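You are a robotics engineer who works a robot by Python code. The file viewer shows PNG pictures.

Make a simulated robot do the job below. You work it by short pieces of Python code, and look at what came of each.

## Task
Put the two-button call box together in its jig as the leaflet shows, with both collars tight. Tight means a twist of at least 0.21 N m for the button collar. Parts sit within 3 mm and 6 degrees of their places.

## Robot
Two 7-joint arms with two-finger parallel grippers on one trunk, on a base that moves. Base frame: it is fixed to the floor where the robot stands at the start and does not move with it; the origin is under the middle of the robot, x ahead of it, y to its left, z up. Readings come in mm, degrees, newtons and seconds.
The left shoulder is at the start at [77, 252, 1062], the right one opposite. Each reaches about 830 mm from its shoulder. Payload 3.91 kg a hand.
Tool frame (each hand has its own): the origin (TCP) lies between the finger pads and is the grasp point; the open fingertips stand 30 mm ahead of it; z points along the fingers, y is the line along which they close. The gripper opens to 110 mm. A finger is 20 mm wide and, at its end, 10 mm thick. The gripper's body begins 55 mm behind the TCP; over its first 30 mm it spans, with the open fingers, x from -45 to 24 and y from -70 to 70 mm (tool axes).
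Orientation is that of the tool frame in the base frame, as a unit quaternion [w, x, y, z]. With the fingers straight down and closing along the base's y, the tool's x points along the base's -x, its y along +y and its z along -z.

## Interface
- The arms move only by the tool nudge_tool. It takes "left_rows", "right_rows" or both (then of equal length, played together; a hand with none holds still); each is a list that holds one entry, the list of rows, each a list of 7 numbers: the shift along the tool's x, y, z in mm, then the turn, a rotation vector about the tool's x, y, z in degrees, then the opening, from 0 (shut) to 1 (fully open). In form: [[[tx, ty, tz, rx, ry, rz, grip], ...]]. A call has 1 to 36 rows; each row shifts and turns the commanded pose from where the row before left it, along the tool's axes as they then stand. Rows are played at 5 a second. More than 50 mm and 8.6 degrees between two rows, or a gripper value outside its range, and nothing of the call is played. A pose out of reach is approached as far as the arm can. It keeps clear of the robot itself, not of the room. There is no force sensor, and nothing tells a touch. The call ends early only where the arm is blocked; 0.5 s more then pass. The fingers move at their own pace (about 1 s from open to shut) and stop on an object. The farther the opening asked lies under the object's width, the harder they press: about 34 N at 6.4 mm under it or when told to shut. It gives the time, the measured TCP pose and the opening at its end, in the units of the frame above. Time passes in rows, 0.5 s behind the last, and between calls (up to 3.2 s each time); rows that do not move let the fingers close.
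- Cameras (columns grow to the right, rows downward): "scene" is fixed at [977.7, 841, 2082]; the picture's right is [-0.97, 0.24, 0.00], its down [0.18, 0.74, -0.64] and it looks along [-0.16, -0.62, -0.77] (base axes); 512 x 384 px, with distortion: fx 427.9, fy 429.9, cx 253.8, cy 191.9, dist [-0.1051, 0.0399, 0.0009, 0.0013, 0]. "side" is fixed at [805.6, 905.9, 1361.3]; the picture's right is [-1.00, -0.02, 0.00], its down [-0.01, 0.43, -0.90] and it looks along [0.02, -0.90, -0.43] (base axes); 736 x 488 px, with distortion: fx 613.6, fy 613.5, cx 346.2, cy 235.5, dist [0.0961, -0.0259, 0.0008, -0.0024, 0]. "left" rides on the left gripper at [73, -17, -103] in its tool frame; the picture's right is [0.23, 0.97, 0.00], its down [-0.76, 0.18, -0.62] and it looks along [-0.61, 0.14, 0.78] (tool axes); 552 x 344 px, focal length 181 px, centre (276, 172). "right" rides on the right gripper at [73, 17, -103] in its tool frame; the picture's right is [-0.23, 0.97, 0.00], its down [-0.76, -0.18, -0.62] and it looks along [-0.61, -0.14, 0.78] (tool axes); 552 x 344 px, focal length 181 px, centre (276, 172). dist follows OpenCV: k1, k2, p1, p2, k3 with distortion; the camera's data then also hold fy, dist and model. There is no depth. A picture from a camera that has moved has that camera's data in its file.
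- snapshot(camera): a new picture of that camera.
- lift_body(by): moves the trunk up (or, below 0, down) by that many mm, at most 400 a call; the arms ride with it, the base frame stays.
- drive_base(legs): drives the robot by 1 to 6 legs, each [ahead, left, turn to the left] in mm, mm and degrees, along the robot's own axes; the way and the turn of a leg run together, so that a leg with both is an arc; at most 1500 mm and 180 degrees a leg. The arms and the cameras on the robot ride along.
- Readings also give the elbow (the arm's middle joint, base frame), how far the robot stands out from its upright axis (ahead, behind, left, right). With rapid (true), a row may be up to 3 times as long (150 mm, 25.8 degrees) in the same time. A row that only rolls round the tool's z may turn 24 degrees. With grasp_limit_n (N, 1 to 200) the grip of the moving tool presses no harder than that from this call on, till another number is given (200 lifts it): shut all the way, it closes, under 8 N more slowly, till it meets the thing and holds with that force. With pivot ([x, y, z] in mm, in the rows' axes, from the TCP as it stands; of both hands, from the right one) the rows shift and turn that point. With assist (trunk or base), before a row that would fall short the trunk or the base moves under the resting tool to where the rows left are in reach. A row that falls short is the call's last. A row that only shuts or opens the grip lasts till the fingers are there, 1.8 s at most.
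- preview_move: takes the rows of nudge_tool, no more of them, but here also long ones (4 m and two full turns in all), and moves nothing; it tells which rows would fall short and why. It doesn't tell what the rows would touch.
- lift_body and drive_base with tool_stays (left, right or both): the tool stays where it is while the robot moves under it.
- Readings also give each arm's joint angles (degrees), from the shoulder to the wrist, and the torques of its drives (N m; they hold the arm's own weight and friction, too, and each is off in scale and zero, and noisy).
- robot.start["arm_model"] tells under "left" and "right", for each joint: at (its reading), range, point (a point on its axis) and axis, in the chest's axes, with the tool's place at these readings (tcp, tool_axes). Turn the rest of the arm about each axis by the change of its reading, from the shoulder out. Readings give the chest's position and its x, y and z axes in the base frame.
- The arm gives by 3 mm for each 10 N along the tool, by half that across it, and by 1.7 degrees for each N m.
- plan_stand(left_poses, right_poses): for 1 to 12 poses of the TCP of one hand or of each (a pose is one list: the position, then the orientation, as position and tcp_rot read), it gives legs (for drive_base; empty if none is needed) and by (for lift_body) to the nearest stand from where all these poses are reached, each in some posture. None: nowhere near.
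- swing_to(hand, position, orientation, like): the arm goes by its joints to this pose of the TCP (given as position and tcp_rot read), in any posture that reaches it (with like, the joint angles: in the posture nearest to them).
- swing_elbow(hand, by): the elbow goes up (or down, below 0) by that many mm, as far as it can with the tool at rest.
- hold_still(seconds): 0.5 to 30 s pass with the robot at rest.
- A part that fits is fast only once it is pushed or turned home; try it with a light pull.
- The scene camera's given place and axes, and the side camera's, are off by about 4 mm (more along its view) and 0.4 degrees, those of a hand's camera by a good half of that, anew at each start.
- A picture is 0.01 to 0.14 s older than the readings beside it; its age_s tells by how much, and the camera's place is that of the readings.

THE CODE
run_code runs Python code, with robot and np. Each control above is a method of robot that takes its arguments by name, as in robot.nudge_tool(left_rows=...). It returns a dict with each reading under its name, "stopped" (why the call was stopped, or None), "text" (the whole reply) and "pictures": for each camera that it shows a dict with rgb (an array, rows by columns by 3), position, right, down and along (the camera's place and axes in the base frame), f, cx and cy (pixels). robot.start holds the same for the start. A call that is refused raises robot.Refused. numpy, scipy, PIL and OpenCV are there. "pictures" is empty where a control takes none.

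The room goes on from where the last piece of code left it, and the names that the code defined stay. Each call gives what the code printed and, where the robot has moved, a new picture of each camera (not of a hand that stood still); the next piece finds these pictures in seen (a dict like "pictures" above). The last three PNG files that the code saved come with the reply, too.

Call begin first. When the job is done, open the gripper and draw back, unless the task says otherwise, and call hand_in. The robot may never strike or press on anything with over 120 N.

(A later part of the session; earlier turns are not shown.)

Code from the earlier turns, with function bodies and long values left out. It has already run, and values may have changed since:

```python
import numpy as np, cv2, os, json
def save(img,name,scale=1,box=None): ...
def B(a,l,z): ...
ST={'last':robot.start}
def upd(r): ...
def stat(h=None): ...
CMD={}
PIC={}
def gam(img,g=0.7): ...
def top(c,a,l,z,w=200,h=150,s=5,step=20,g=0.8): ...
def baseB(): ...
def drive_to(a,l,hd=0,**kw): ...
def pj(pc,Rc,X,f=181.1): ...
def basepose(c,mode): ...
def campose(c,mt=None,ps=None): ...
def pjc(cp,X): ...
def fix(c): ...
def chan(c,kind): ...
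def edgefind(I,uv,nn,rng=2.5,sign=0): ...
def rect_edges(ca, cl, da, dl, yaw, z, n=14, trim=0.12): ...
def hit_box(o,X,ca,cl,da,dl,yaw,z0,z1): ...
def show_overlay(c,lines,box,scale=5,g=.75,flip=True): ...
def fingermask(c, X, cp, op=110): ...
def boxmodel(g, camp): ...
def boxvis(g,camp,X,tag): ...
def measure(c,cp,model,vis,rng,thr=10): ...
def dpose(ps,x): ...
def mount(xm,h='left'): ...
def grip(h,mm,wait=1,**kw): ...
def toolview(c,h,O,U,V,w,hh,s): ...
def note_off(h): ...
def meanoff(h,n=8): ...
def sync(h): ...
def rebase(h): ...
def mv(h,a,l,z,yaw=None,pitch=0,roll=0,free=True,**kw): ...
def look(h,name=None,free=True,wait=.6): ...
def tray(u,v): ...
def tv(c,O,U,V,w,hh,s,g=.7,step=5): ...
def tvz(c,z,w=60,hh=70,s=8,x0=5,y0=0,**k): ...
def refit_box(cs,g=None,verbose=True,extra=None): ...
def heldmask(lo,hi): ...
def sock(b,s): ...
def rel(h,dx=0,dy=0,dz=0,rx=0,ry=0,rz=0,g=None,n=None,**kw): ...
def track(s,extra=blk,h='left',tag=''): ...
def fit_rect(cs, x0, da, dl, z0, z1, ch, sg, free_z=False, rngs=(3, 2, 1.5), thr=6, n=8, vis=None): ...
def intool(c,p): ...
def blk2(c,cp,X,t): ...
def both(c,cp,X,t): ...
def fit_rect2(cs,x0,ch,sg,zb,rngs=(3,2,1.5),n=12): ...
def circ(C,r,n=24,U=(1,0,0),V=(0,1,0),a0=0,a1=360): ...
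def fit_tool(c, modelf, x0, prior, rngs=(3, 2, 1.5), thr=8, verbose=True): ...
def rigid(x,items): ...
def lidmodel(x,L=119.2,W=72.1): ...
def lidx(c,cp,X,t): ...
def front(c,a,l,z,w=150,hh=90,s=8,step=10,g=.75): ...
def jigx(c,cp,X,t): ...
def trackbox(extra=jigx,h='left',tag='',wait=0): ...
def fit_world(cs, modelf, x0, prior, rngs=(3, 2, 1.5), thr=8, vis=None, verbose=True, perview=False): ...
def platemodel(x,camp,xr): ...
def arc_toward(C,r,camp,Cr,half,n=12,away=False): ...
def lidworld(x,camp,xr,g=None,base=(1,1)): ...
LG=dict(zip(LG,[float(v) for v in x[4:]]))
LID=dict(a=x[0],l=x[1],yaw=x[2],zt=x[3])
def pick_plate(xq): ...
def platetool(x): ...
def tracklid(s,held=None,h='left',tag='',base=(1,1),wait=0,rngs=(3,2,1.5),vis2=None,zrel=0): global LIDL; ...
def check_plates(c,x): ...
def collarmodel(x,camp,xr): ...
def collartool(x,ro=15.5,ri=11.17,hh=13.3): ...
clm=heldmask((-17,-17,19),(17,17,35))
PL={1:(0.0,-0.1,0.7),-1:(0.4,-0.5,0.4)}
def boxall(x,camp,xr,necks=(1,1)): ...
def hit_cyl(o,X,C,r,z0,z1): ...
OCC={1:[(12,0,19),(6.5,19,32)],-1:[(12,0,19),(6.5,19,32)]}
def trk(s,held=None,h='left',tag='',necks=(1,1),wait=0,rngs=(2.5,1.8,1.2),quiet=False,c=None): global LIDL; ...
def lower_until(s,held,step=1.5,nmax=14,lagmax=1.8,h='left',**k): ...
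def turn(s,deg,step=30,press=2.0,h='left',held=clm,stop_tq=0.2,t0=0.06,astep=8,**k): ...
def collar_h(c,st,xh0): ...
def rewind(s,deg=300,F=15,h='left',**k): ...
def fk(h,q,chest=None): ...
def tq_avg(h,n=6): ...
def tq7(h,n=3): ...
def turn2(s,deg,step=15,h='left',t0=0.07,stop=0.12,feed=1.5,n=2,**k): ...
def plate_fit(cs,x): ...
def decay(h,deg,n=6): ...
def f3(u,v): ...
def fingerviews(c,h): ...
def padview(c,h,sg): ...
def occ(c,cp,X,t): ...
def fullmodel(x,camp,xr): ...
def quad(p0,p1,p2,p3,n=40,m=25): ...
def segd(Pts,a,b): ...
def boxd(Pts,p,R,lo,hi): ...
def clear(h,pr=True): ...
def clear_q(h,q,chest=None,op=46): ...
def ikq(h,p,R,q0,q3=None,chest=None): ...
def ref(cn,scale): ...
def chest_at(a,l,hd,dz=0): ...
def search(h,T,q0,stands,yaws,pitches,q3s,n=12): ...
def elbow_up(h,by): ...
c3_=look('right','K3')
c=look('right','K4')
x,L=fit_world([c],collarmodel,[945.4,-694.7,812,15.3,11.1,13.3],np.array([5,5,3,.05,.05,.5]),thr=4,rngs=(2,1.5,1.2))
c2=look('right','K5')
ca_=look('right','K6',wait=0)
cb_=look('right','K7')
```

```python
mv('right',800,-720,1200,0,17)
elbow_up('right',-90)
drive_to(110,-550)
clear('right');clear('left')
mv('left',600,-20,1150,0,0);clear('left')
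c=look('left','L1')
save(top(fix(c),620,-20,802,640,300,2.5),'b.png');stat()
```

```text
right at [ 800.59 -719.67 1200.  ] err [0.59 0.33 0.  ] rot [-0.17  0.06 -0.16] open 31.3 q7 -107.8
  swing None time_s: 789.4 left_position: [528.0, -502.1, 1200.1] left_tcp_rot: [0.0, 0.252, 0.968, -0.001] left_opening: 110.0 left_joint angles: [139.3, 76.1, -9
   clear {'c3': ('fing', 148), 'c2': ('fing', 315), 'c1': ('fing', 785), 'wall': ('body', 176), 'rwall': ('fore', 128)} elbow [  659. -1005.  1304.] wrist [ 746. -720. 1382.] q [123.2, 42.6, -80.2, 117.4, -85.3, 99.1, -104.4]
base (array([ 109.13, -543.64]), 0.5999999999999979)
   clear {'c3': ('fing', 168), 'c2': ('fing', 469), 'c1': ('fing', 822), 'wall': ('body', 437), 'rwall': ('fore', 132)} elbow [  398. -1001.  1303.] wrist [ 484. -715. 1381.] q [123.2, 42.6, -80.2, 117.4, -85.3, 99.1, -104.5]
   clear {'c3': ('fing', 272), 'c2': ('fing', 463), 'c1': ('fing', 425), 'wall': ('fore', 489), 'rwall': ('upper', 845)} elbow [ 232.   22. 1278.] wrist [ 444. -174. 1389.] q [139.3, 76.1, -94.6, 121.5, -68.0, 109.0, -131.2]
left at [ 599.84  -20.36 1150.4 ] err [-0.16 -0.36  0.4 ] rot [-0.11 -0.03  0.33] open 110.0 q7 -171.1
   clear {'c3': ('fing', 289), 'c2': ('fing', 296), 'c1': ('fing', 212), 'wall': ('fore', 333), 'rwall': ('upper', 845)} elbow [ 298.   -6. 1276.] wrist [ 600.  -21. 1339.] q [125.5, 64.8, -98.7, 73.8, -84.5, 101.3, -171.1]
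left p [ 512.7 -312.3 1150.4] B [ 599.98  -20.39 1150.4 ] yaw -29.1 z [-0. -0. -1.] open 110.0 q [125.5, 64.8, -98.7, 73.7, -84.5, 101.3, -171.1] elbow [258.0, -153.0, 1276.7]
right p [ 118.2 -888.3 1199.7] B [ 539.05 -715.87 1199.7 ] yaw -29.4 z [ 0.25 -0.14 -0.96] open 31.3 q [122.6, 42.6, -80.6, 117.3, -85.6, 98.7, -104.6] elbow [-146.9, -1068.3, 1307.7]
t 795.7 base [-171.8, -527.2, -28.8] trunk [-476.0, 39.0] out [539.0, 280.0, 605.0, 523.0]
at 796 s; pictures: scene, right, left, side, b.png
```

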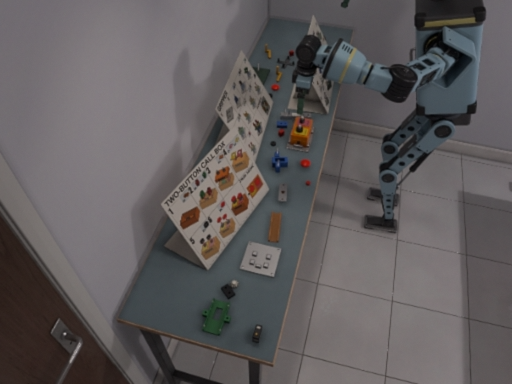

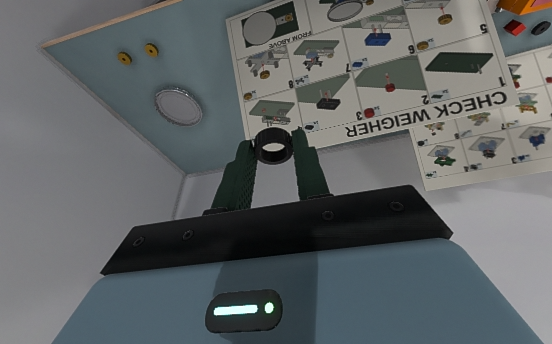

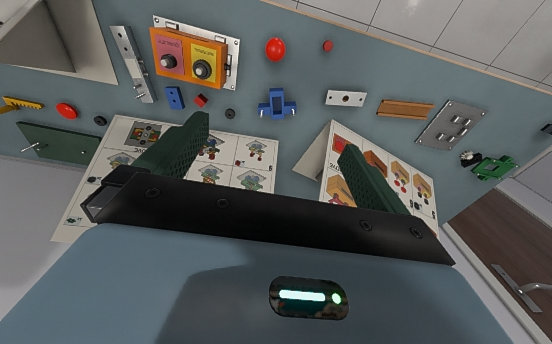

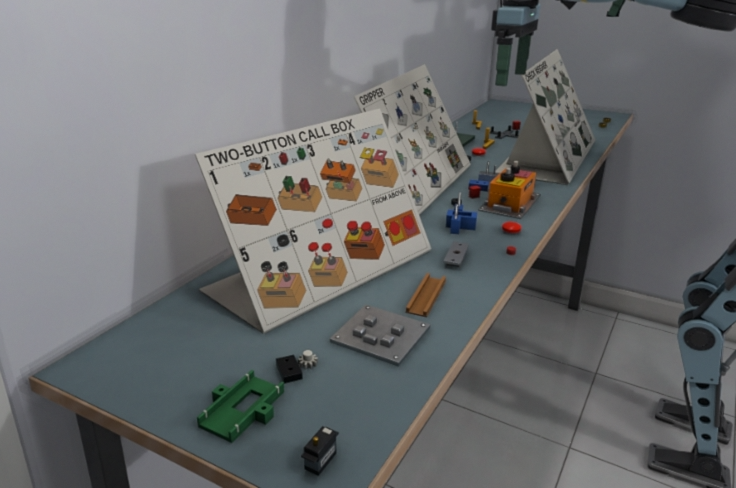

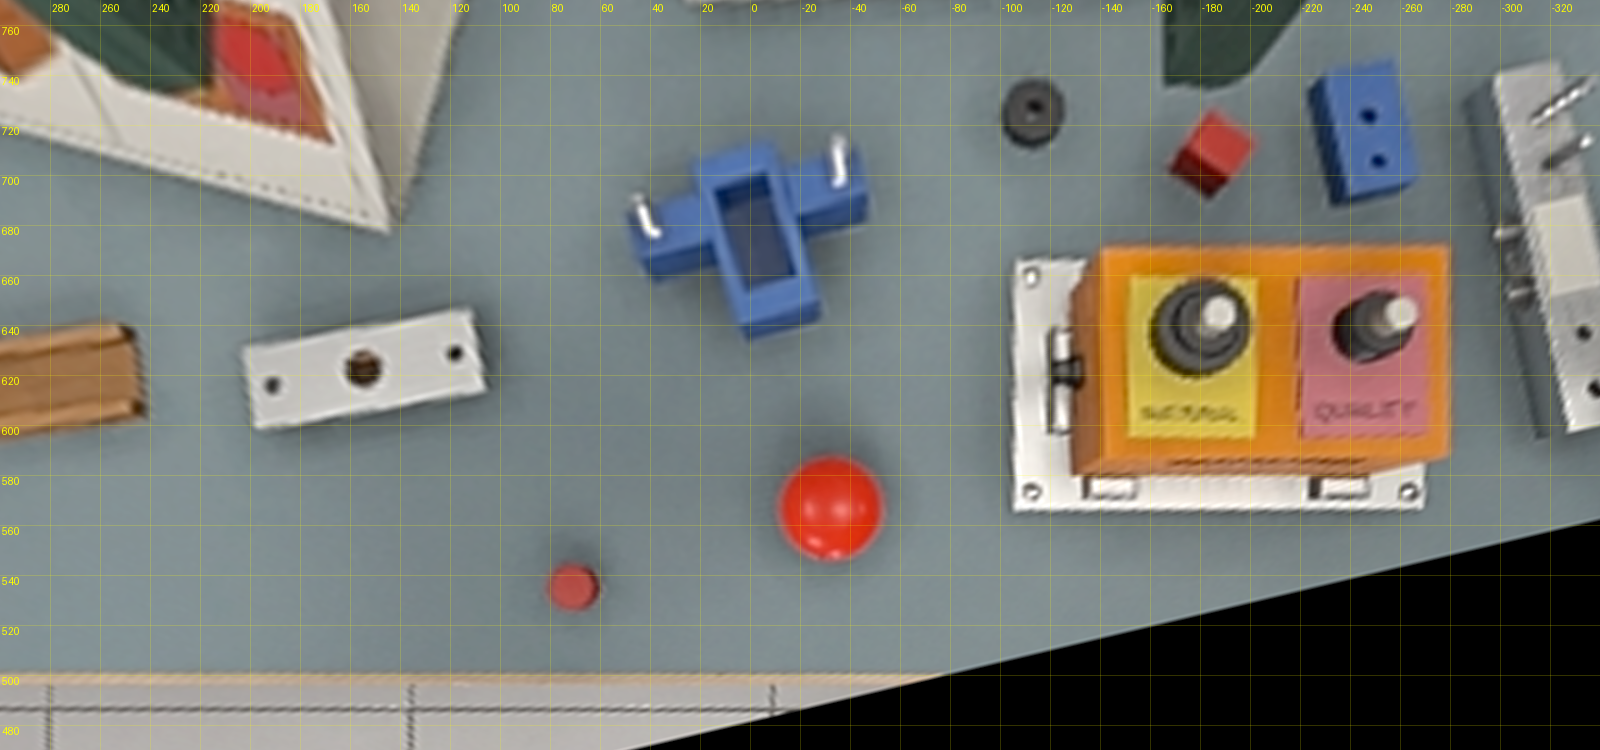

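```python
mv('left',440,-250,1180,0,0)
mv('right',500,-760,1200,0,17)
drive_to(110,230);clear('left');clear('right');stat()
mv('right',540,20,1050,0,17);clear('right')
mv('right',565,45,900,0,17);clear('right')
c=look('right','K8')
save(top(fix(c),600,45,802,300,200,4),'b.png')
```

```text
left at [ 440.21 -250.8  1180.3 ] err [ 0.21 -0.8   0.3 ] rot [ 0.22  0.06 -0.15] open 110.0 q7 -117.9
right at [ 498.97 -760.04 1199.4 ] err [-1.03 -0.04 -0.6 ] rot [-0.13 -0.17 -0.04] open 31.3 q7 -104.7
base (array([111.84, 233.58]), 0.5999999999999979)
   clear {'c3': ('fing', 861), 'c2': ('fing', 626), 'c1': ('fing', 427), 'wall': ('fore', 490), 'rwall': ('upper', 1625)} elbow [ 279.  782. 1298.] wrist [ 443.  530. 1370.] q [135.7, 67.2, -94.0, 127.7, -66.2, 101.3, -118.1]
   clear {'c3': ('fore', 328), 'c2': ('fing', 399), 'c1': ('fing', 307), 'wall': ('body', 472), 'rwall': ('fore', 870)} elbow [ 364. -263. 1296.] wrist [ 447.   21. 1382.] q [123.4, 52.4, -77.6, 126.6, -82.3, 100.2, -104.7]
left p [ 648.   245.  1179.3] B [ 444.28  531.55 1179.3 ] yaw -29.5 z [ 0.  0. -1.] open 110.0 q [135.7, 67.2, -94.0, 127.7, -66.2, 101.3, -118.1] elbow [628.9, 543.7, 1298.5]
right p [ 449.9 -228.9 1200.5] B [ 504.33   21.44 1200.5 ] yaw -29.3 z [ 0.25 -0.15 -0.96] open 31.3 q [123.4, 52.4, -77.6, 126.6, -82.3, 100.2, -104.7] elbow [188.8, -403.5, 1298.1]
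t 806.6 base [212.1, 148.6, -28.8] trunk [-476.0, 38.0] out [414.0, 280.0, 614.0, 567.0]
right at [ 541.94   20.48 1049.2 ] err [ 1.94  0.48 -0.8 ] rot [-0.18 -0.04  0.09] open 31.3 q7 -105.5
   clear {'c3': ('fore', 284), 'c2': ('fing', 295), 'c1': ('fing', 207), 'wall': ('body', 435), 'rwall': ('fore', 865)} elbow [ 371. -268. 1225.] wrist [ 483.   20. 1232.] q [106.3, 53.7, -88.6, 127.5, -105.3, 86.7, -105.5]
right at [563.65  45.11 900.1 ] err [-1.35  0.11  0.1 ] rot [-0.18 -0.04  0.09] open 31.3 q7 -102.5
   clear {'c3': ('fore', 246), 'c2': ('fing', 209), 'c1': ('fing', 119), 'wall': ('body', 413), 'rwall': ('fore', 899)} elbow [ 394. -234. 1153.] wrist [ 508.   44. 1082.] q [91.2, 45.6, -97.9, 115.9, -124.9, 74.0, -102.5]
at 810 s; pictures: scene, right, left, side, b.png
```

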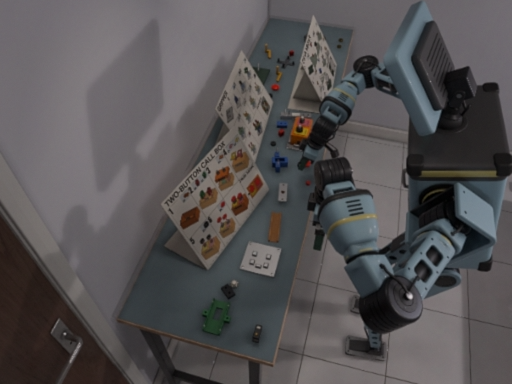

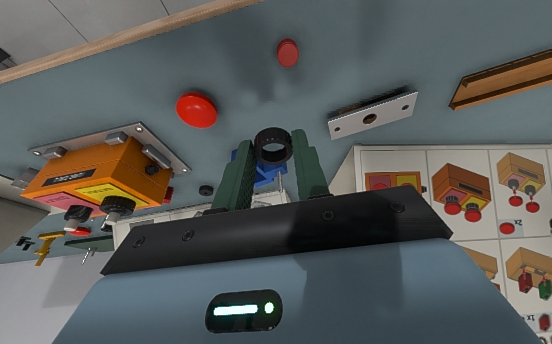

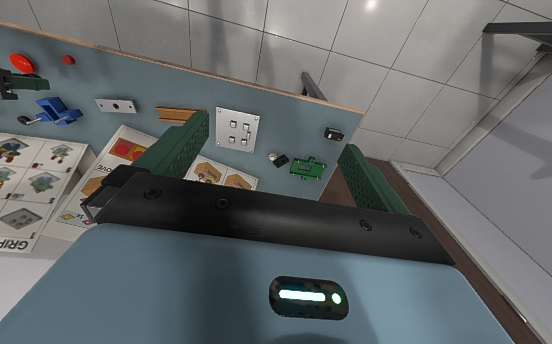

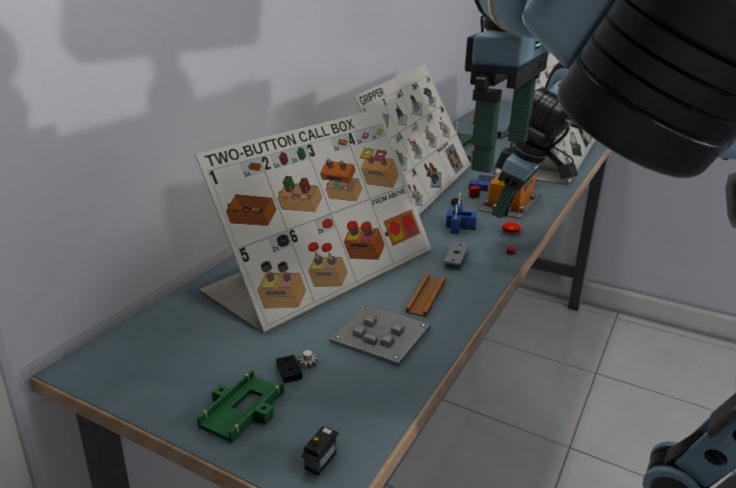

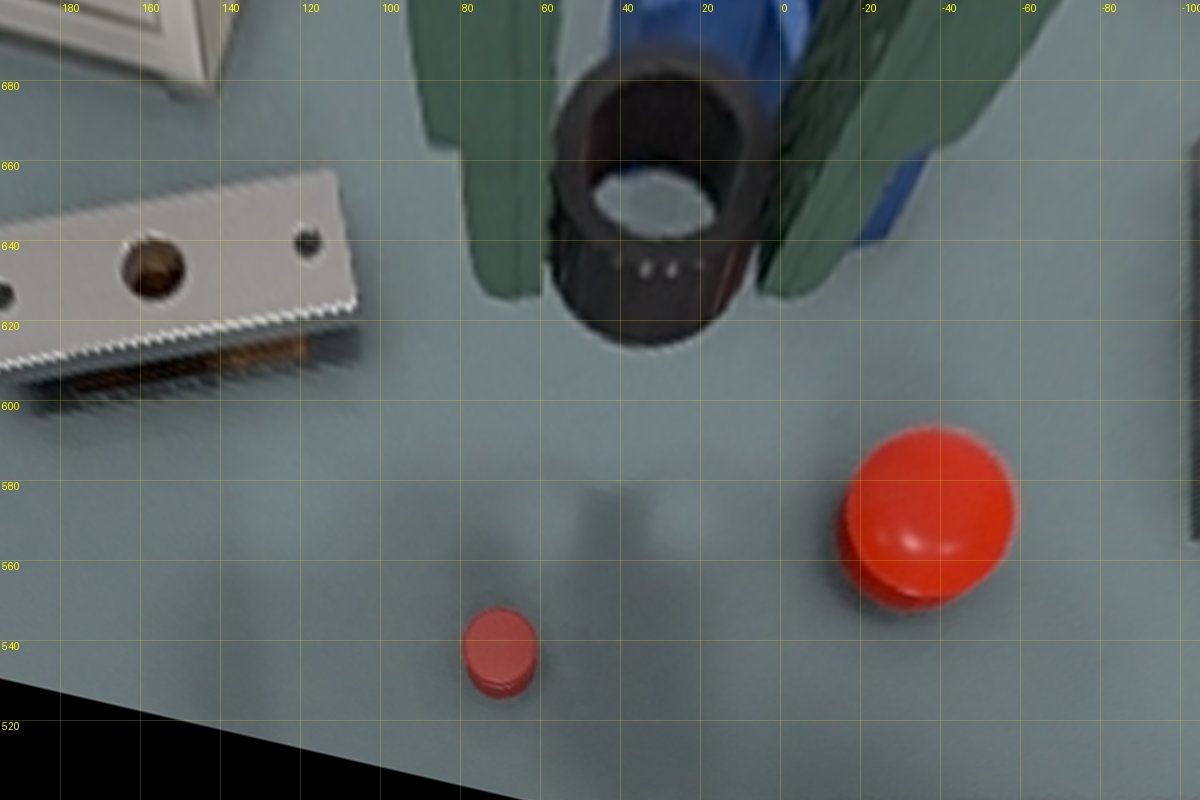

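```python
mv('right',574,42,850,0,17,step=20)
mv('right',576,42,836,0,17,step=7);cs=[look('right',wait=.3)]
for z in(833.5,832,830.8):
    mv('right',576,42,z,0,17,step=2,free=False);cs.append(look('right',wait=.3));print([ST['last']['right_joint torques'][i] for i in range(7)])
save(np.hstack([gam(k['rgb'],.7)[110:190,230:320] for k in cs]),'a.png',4.5)
grip('right',44);c=look('right','K9')
x,L=fit_world([c],collarmodel,[583.5,42,812,15.3,11.1,13.3],np.array([5,5,3,.05,.05,.5]),thr=4,rngs=(2,1.5,1.2));print(intool(c,B(*x[:3])))
save(gam(c['rgb'],.75),'b.png',4,(60,60,400,240))
mv('right',566,42,870,0,17,step=15)
```

```text
right at [573.85  42.48 851.1 ] err [-0.15  0.48  1.1 ] rot [ 0.32 -0.05 -0.09] open 31.3 q7 -103.7
right at [576.63  41.63 836.5 ] err [ 0.63 -0.37  0.5 ] rot [ 0.32 -0.05 -0.09] open 31.3 q7 -103.8
Traceback (most recent call last):
  File "code98", line 3, in <module>
    mv('right',576,42,836,0,17,step=7);cs=[look('right',wait=.3)]
                                           ~~~~^^^^^^^^^^^^^^^^^
  File "code19", line 22, in look
    if wait: upd(robot.hold_still(seconds=wait))
                 ~~~~~~~~~~~~~~~~^^^^^^^^^^^^^^
Refused: 0.3 is not a number from 0.5 to 30
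at 812 s; pictures: scene, right, side
```

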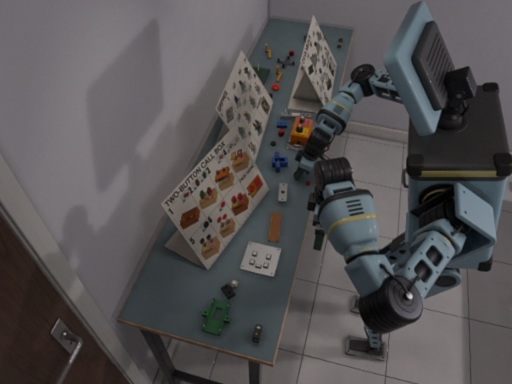

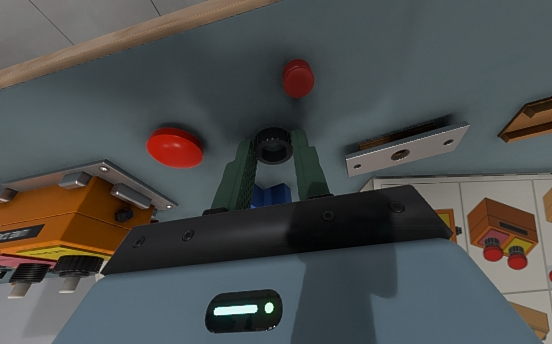

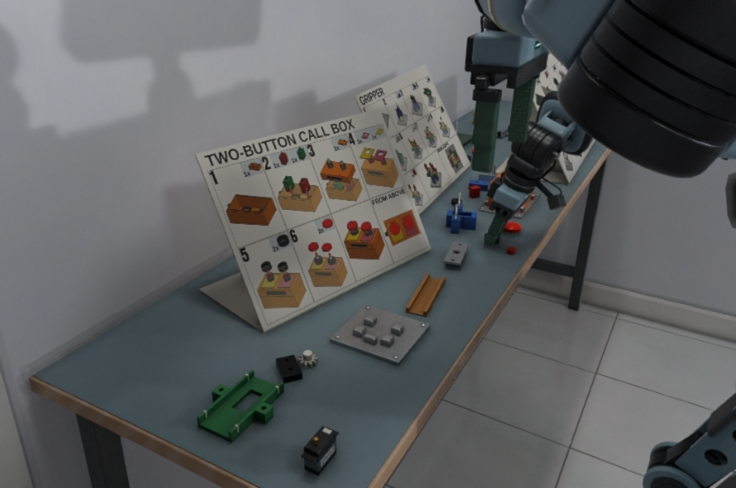

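```python
cs=[look('right',wait=0)]
for z in(833.5,832,830.8):
    mv('right',576,42,z,0,17,step=2,free=False);cs.append(look('right',wait=0));print([ST['last']['right_joint torques'][i] for i in range(7)])
save(np.hstack([gam(k['rgb'],.7)[110:190,230:320] for k in cs]),'a.png',4.5)
grip('right',44);c=look('right','K9')
x,L=fit_world([c],collarmodel,[583.5,42,812,15.3,11.1,13.3],np.array([5,5,3,.05,.05,.5]),thr=4,rngs=(2,1.5,1.2));print(intool(c,B(*x[:3])))
save(gam(c['rgb'],.75),'b.png',4,(60,60,400,240))
mv('right',566,42,870,0,17,step=15)
```

```text
right at [576.55  42.16 834.  ] err [0.55 0.16 0.5 ] rot [0.27 0.07 0.05] open 31.3 q7 -103.8
[11.62, 0.49, 6.68, 1.08, -0.29, -0.17, 0.03]
right at [574.86  42.93 832.2 ] err [-1.14  0.93  0.2 ] rot [ 0.3  -0.03  0.05] open 31.3 q7 -103.8
[11.82, 0.25, 6.54, 1.14, -0.3, 0.02, 0.04]
right at [574.86  42.93 832.2 ] err [-1.14  0.93  1.4 ] rot [ 0.3  -0.03  0.05] open 31.3 q7 -103.7
[10.74, 0.1, 6.27, 0.62, -0.27, -0.17, 0.03]
right opening 44.1
fit [584.23  42.67 810.58  15.3   11.09  13.6 ] n 56 med 0.06 
[-2.71 -0.16 22.13]
right at [565.46  41.08 870.7 ] err [-0.54 -0.92  0.7 ] rot [ 0.35 -0.16 -0.08] open 44.1 q7 -102.5
at 815 s; pictures: scene, right, side, a.png, b.png
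```

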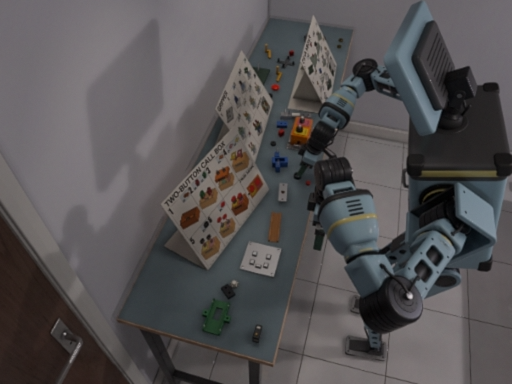

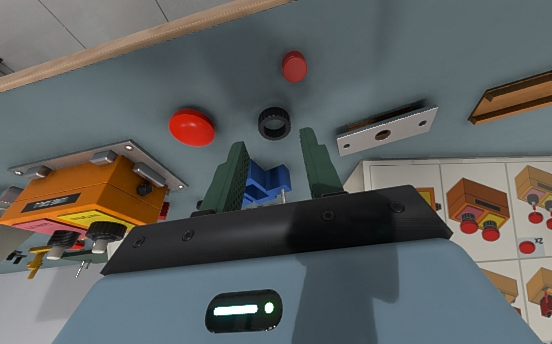

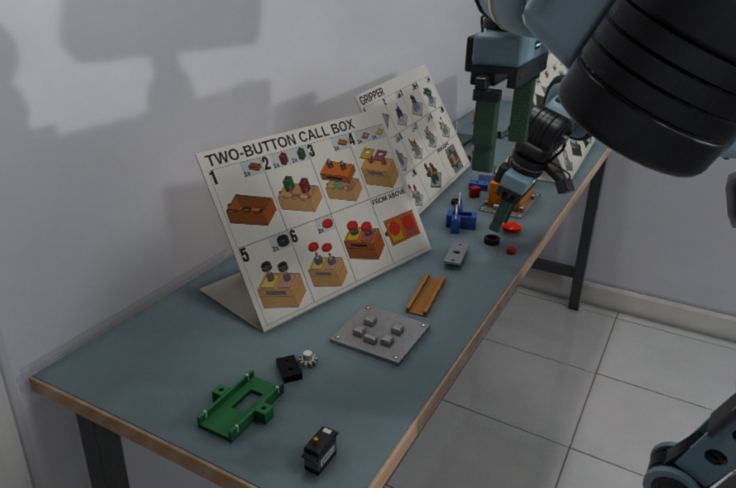

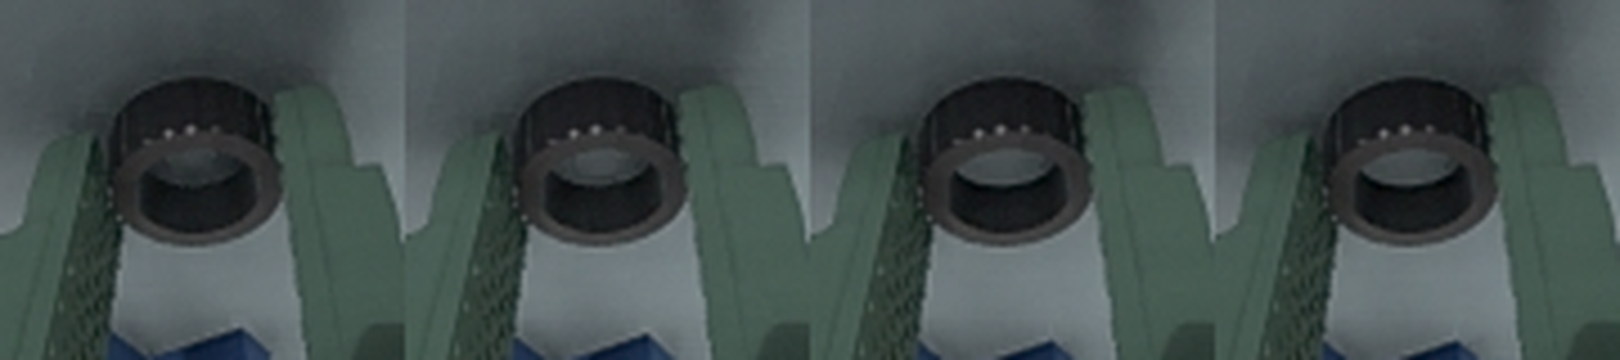

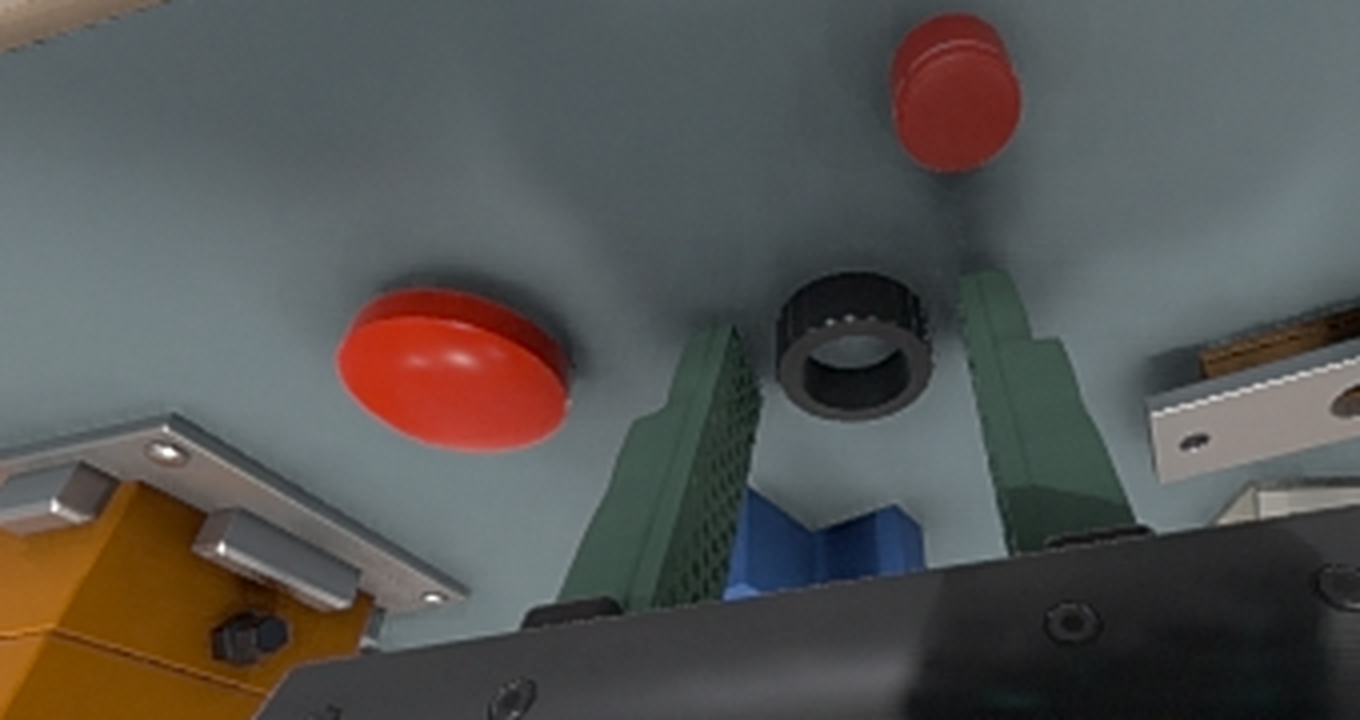

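```python
mv('right',500,10,1000,0,17);mv('right',460,-10,1170,0,17,g=1.0)
drive_to(110,-410);clear('left');clear('right')
mv('left',520,0,1080,15,0,g=46/110);clear('left')
mv('left',583.5,42.5,900,30,0);clear('left');c1=look('left','M1')
mv('left',583.5,42.5,860,30,0,step=20);c2=look('left','M2')
x,L=fit_world([c1,c2],collarmodel,[583.5,42.5,812,15.4,11.15,13.4],np.array([5,5,3,.1,.1,.5]),thr=4,rngs=(3,2,1.5,1.2));print(intool(c2,B(*x[:3])))
save(top(fix(c2),583,42,x[2],140,100,8,10),'b.png');stat()
print(OCC,PL,LID,LG)
```

```text
right at [ 499.8    10.73 1002.  ] err [-0.2   0.73  2.  ] rot [ 0.35 -0.16 -0.08] open 44.1 q7 -100.8
right at [ 459.7    -7.73 1169.6 ] err [-0.3   2.27 -0.4 ] rot [-0.1   0.09  0.1 ] open 110.0 q7 -103.2
base (array([ 110.62, -408.16]), 0.7999999999999972)
   clear {'c3': ('fing', 302), 'c2': ('fing', 453), 'c1': ('fing', 389), 'wall': ('fore', 490), 'rwall': ('upper', 985)} elbow [ 278.  142. 1297.] wrist [ 443. -109. 1370.] q [135.8, 67.2, -93.9, 127.7, -66.1, 101.4, -118.1]
   clear {'c3': ('fing', 217), 'c2': ('fing', 479), 'c1': ('fing', 769), 'wall': ('body', 517), 'rwall': ('fore', 196)} elbow [ 326. -937. 1277.] wrist [ 405. -648. 1352.] q [121.7, 62.0, -77.3, 137.9, -81.8, 98.4, -103.2]
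left at [ 520.2     0.19 1078.7 ] err [ 0.2   0.19 -1.3 ] rot [0.06 0.15 0.15] open 56.0 q7 -128.1
   clear {'c3': ('fing', 339), 'c2': ('fing', 324), 'c1': ('fing', 262), 'wall': ('fore', 412), 'rwall': ('upper', 985)} elbow [ 258.  158. 1249.] wrist [ 521.   -2. 1269.] q [122.0, 74.0, -100.3, 111.7, -84.2, 93.3, -128.1]
left at [582.82  42.25 899.6 ] err [-0.68 -0.25 -0.4 ] rot [ 0.14  0.21 -0.26] open 46.5 q7 -126.0
   clear {'c3': ('cam', 344), 'c2': ('fing', 174), 'c1': ('body', 129), 'wall': ('fore', 349), 'rwall': ('upper', 986)} elbow [ 313.  133. 1206.] wrist [ 584.   44. 1089.] q [103.9, 63.5, -110.6, 88.2, -90.1, 67.9, -126.0]
left at [583.75  41.62 860.2 ] err [ 0.25 -0.88  0.2 ] rot [ 0.06 -0.1   0.2 ] open 46.5 q7 -125.6
fit [583.98  42.65 812.45  15.45  11.16  12.86] n 97 med 0.09 
[-0.68  0.48 47.73]
left p [ 528.8 -250.4  860.3] B [583.62  41.44 860.3 ] yaw 0.8 z [ 0.  0. -1.] open 46.5 q [99.1, 61.4, -111.0, 85.3, -91.4, 62.8, -125.5] elbow [340.3, -48.7, 1192.6]
right p [  81.1 -790.7 1169.3] B [ 458.81 -649.06 1169.3 ] yaw -29.0 z [ 0.25 -0.14 -0.96] open 110.0 q [121.4, 62.0, -77.6, 137.9, -82.0, 98.2, -103.2] elbow [-175.5, -976.1, 1278.1]
t 830.2 base [-104.0, -409.9, -28.6] trunk [-476.0, 39.0] out [526.0, 280.0, 600.0, 599.0]
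{1: [(17, 0, 16), (12, 16, 19), (6.5, 19, 32)], -1: [(12, 0, 19), (6.5, 19, 32)]} {1: (0.3, 0.9, -0.9), -1: (0.9, 0, 0.85)} {'a': np.float64(616.1544837309333), 'l': np.float64(-187.04346730703602), 'yaw': np.float64(-0.02625193242655521), 'zt': np.float64(863.4226809941526)} {'da': 72.20089144480174, 'dl': 119.14408227351667, 'sa': 5.9444060544593595, 'sp': 57.99131479039534, 'nr': 10.321081540839689, 'nh': 17.881280792535676, 'sr': 4.793091322772165, 'sh': 30.30888140915709}
at 830 s; pictures: scene, right, left, side, b.png
```

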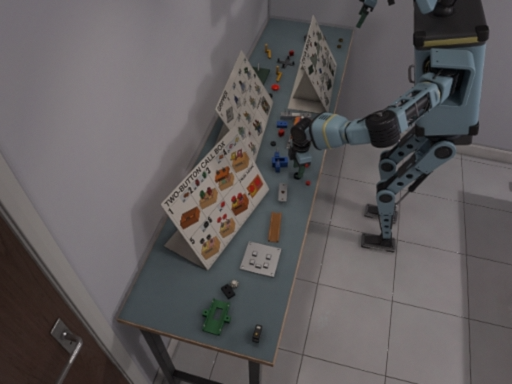

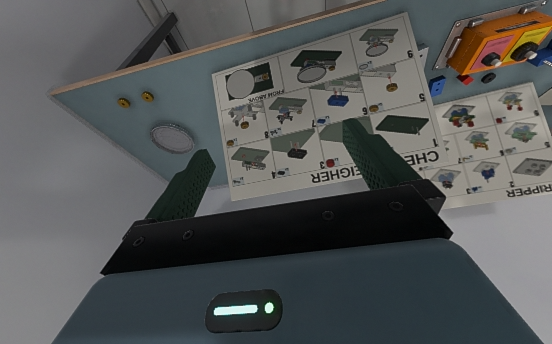

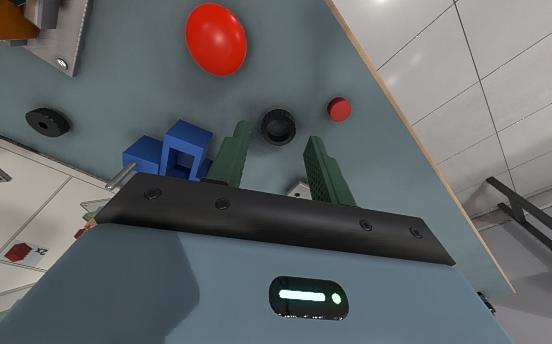

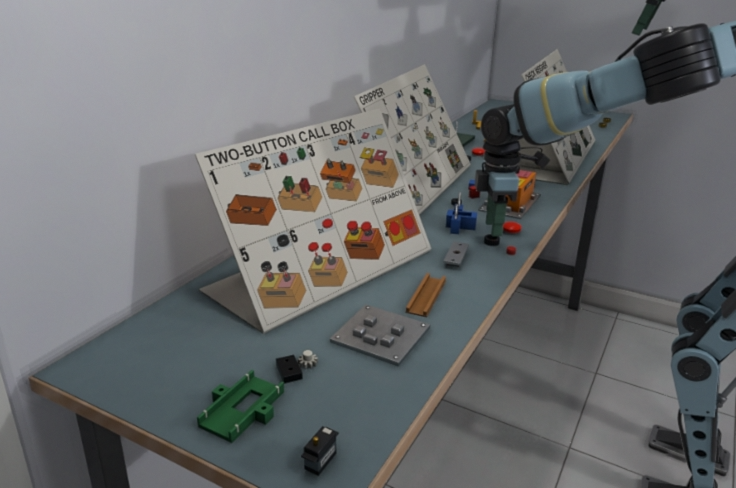

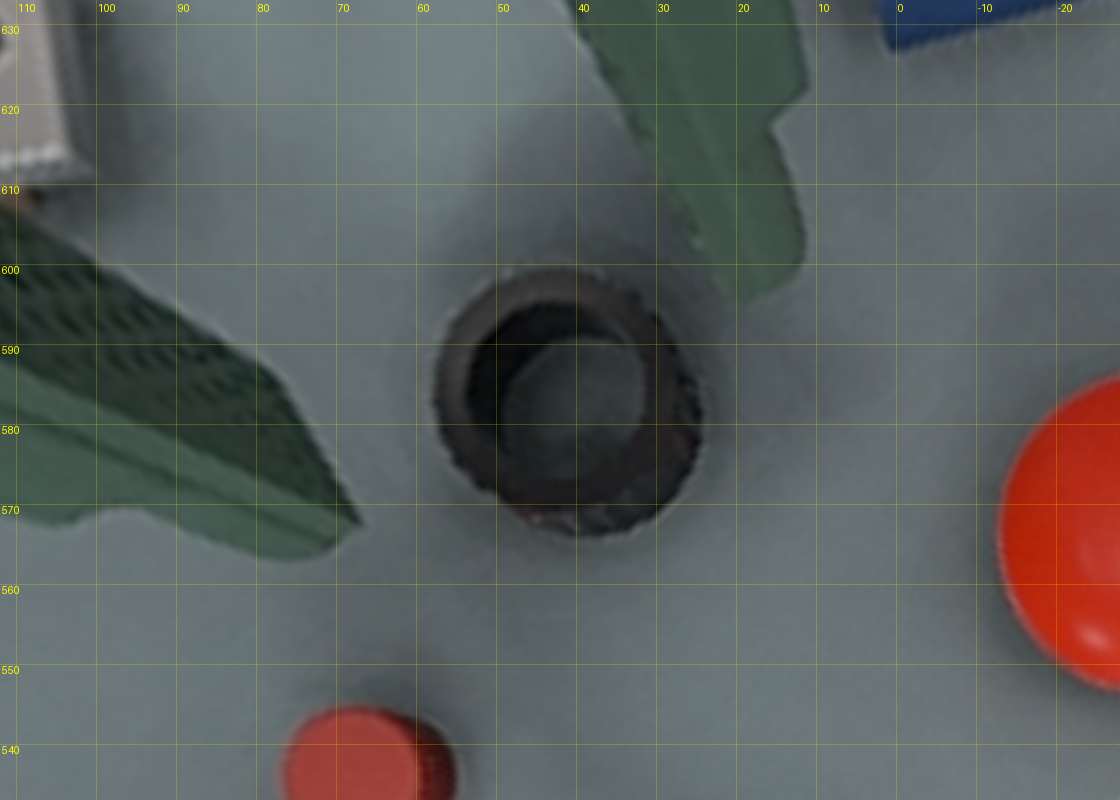

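```python
mv('left',584,42.65,833,30,0,step=10);c=look('left','M3')
xh,L=fit_tool(c,collartool,[0,0,20.5,0,0,0],np.array([2,2,2,.3,.3,.01]),thr=4,rngs=(2,1.5,1.2))
rel('left',xh[0]-.1,xh[1]-.1,np.clip(xh[2]-20.3,-1,1));c=look('left','M3')
xh,L=fit_tool(c,collartool,[0,0,20.5,0,0,0],np.array([2,2,2,.3,.3,.01]),thr=4,rngs=(2,1.5,1.2))
grip('left',0,grasp_limit_n=15);upd(robot.hold_still(seconds=.6))
rel('left',0,0,-30,step=10);c=look('left','M4')
xh,L=fit_tool(c,collartool,[0,0,20.5,0,0,0],np.array([2,2,2,3,3,.01]),thr=4,rngs=(2,1.5,1.2));print(c['op'])
save(show_overlay(c,L,(220,100,340,200),10),'a.png')
```

```text
left at [583.77  41.98 832.  ] err [-0.23 -0.67 -1.  ] rot [ 0.06 -0.1   0.2 ] open 46.5 q7 -126.3
in tool [-0.91  0.66 21.5   0.03  0.09 -0.  ] n 68 med 0.14
in tool [ 0.33  0.96 19.93  0.03  0.09 -0.  ] n 66 med 0.1
left opening 31.1
in tool [ 0.57  0.18 19.54  0.17 -0.46 -0.  ] n 58 med 0.11
31.1
at 836 s; pictures: scene, left, side, a.png
```

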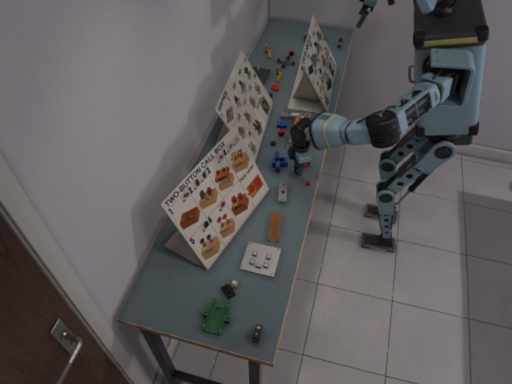

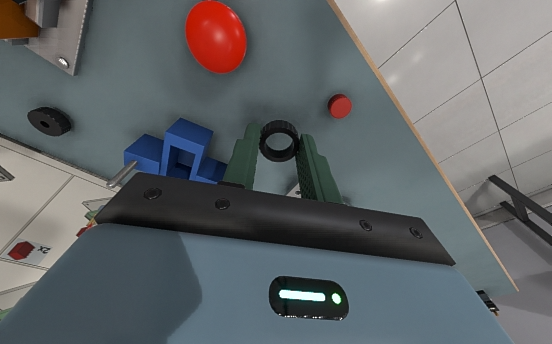

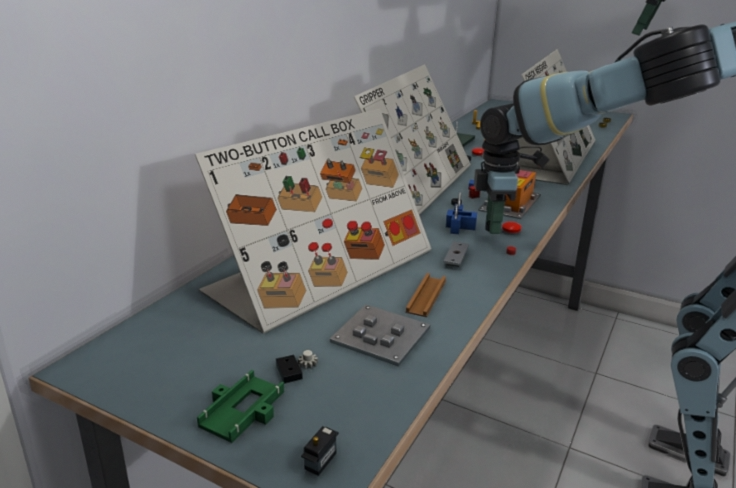

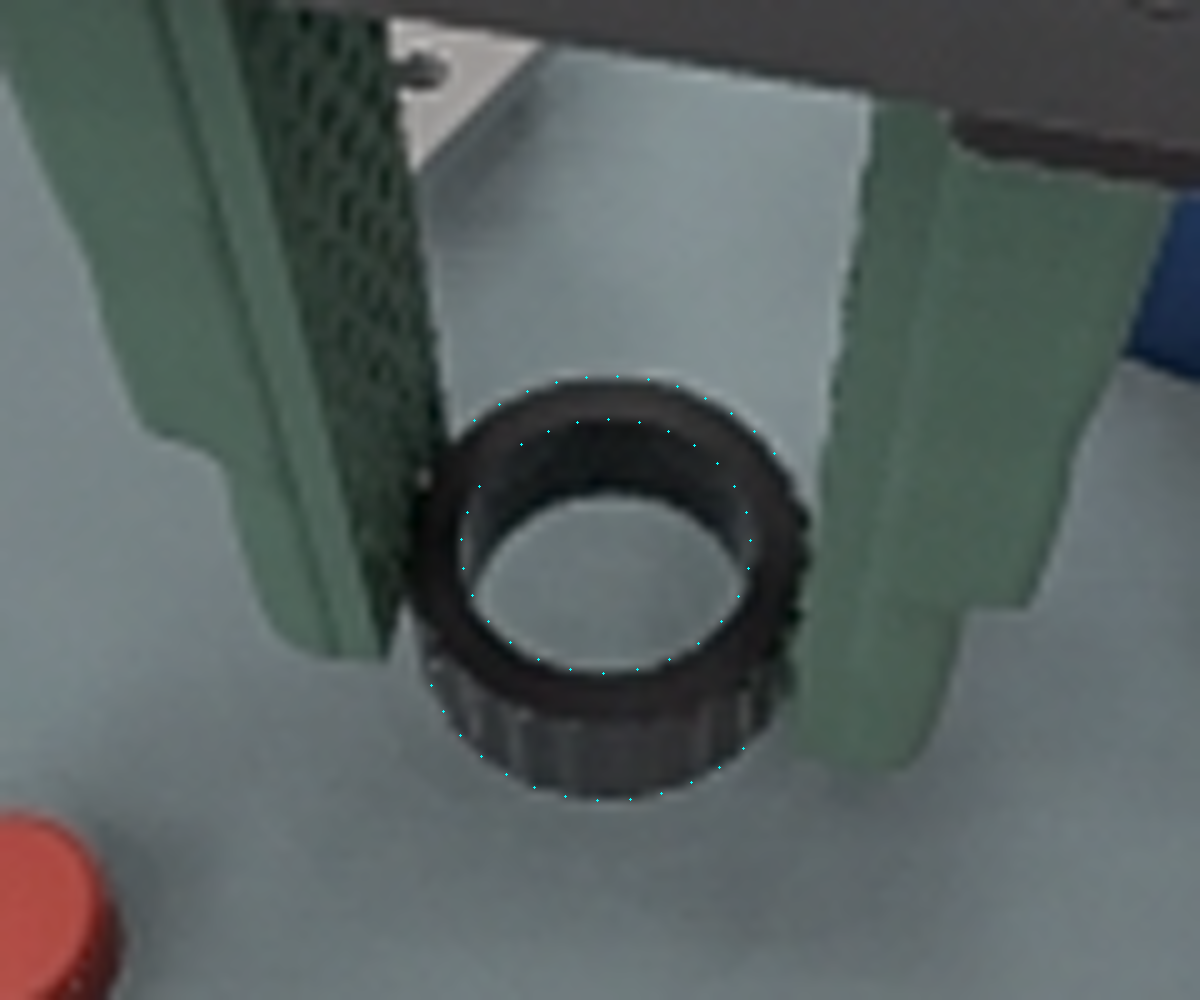

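```python
mv('left',584,42,980,30,0)
mv('left',610,-120,980,135,0);clear('left')
mv('left',622,-216,975,200,0);clear('left')
mv('left',622,-216,960,270,0);clear('left')
mv('left',622,-216,940,270,0,step=10);clear('left')
c,x,st=trk(-1,clm,necks=(0,1),wait=.6);xh=collar_h(c,st,[.4,.15,19.8,0,0,0])
print(x)
save(show_overlay(c,LIDL,(170,30,390,200),7),'a.png')
```

```text
left at [583.37  42.9  979.9 ] err [-0.63  0.9  -0.1 ] rot [ 0.17 -0.3  -0.26] open 31.1 q7 -125.4
left at [ 610.24 -119.87  980.4 ] err [0.24 0.13 0.4 ] rot [ 0.1  -0.13 -0.  ] open 31.1 q7 1.7
   clear {'c3': ('cam', 168), 'c2': ('fing', 182), 'c1': ('fing', 225), 'wall': ('cam', 291), 'rwall': ('upper', 985)} elbow [ 383.   77. 1239.] wrist [ 610. -120. 1171.] q [112.0, 48.4, -107.2, 96.6, -87.6, 76.8, 1.7]
left at [ 621.48 -215.    973.8 ] err [-0.52  1.   -1.2 ] rot [-0.16 -0.2  -0.36] open 31.1 q7 76.0
   clear {'c3': ('body', 102), 'c2': ('cam', 177), 'c1': ('cam', 270), 'wall': ('cam', 282), 'rwall': ('fore', 917)} elbow [ 430.   15. 1241.] wrist [ 621. -216. 1165.] q [111.3, 34.9, -107.5, 92.9, -86.3, 75.2, 76.0]
left at [ 620.94 -214.85  960.1 ] err [-1.06  1.15  0.1 ] rot [-0.06 -0.1   0.07] open 31.1 q7 146.1
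   clear {'c3': ('wrist', 107), 'c2': ('fing', 160), 'c1': ('cam', 275), 'wall': ('fore', 312), 'rwall': ('fore', 917)} elbow [ 433.   12. 1234.] wrist [ 621. -216. 1148.] q [110.9, 34.4, -109.1, 92.4, -86.5, 73.4, 146.1]
left at [ 620.92 -216.24  939.9 ] err [-1.08 -0.24 -0.1 ] rot [-0.06 -0.1  -0.34] open 31.1 q7 146.0
   clear {'c3': ('fore', 100), 'c2': ('fing', 151), 'c1': ('cam', 272), 'wall': ('fore', 312), 'rwall': ('fore', 916)} elbow [ 434.   10. 1223.] wrist [ 621. -217. 1128.] q [108.9, 33.9, -109.7, 91.5, -88.0, 71.7, 146.0]
 cz 940.0 mz 939.9 yaw 270 neck [-0.45  1.41 75.4 ] box yaw 0.3 plates -0.9 1.2 n 129 tq [18.21, 10.71, 0.01, 0.11] op 31.1
   collar in tool [ 0.77  0.09 19.17] top above lid 56.23
[ 616.61 -187.57    0.34  864.56   -0.87    1.22]
at 847 s; pictures: scene, left, side, a.png
```

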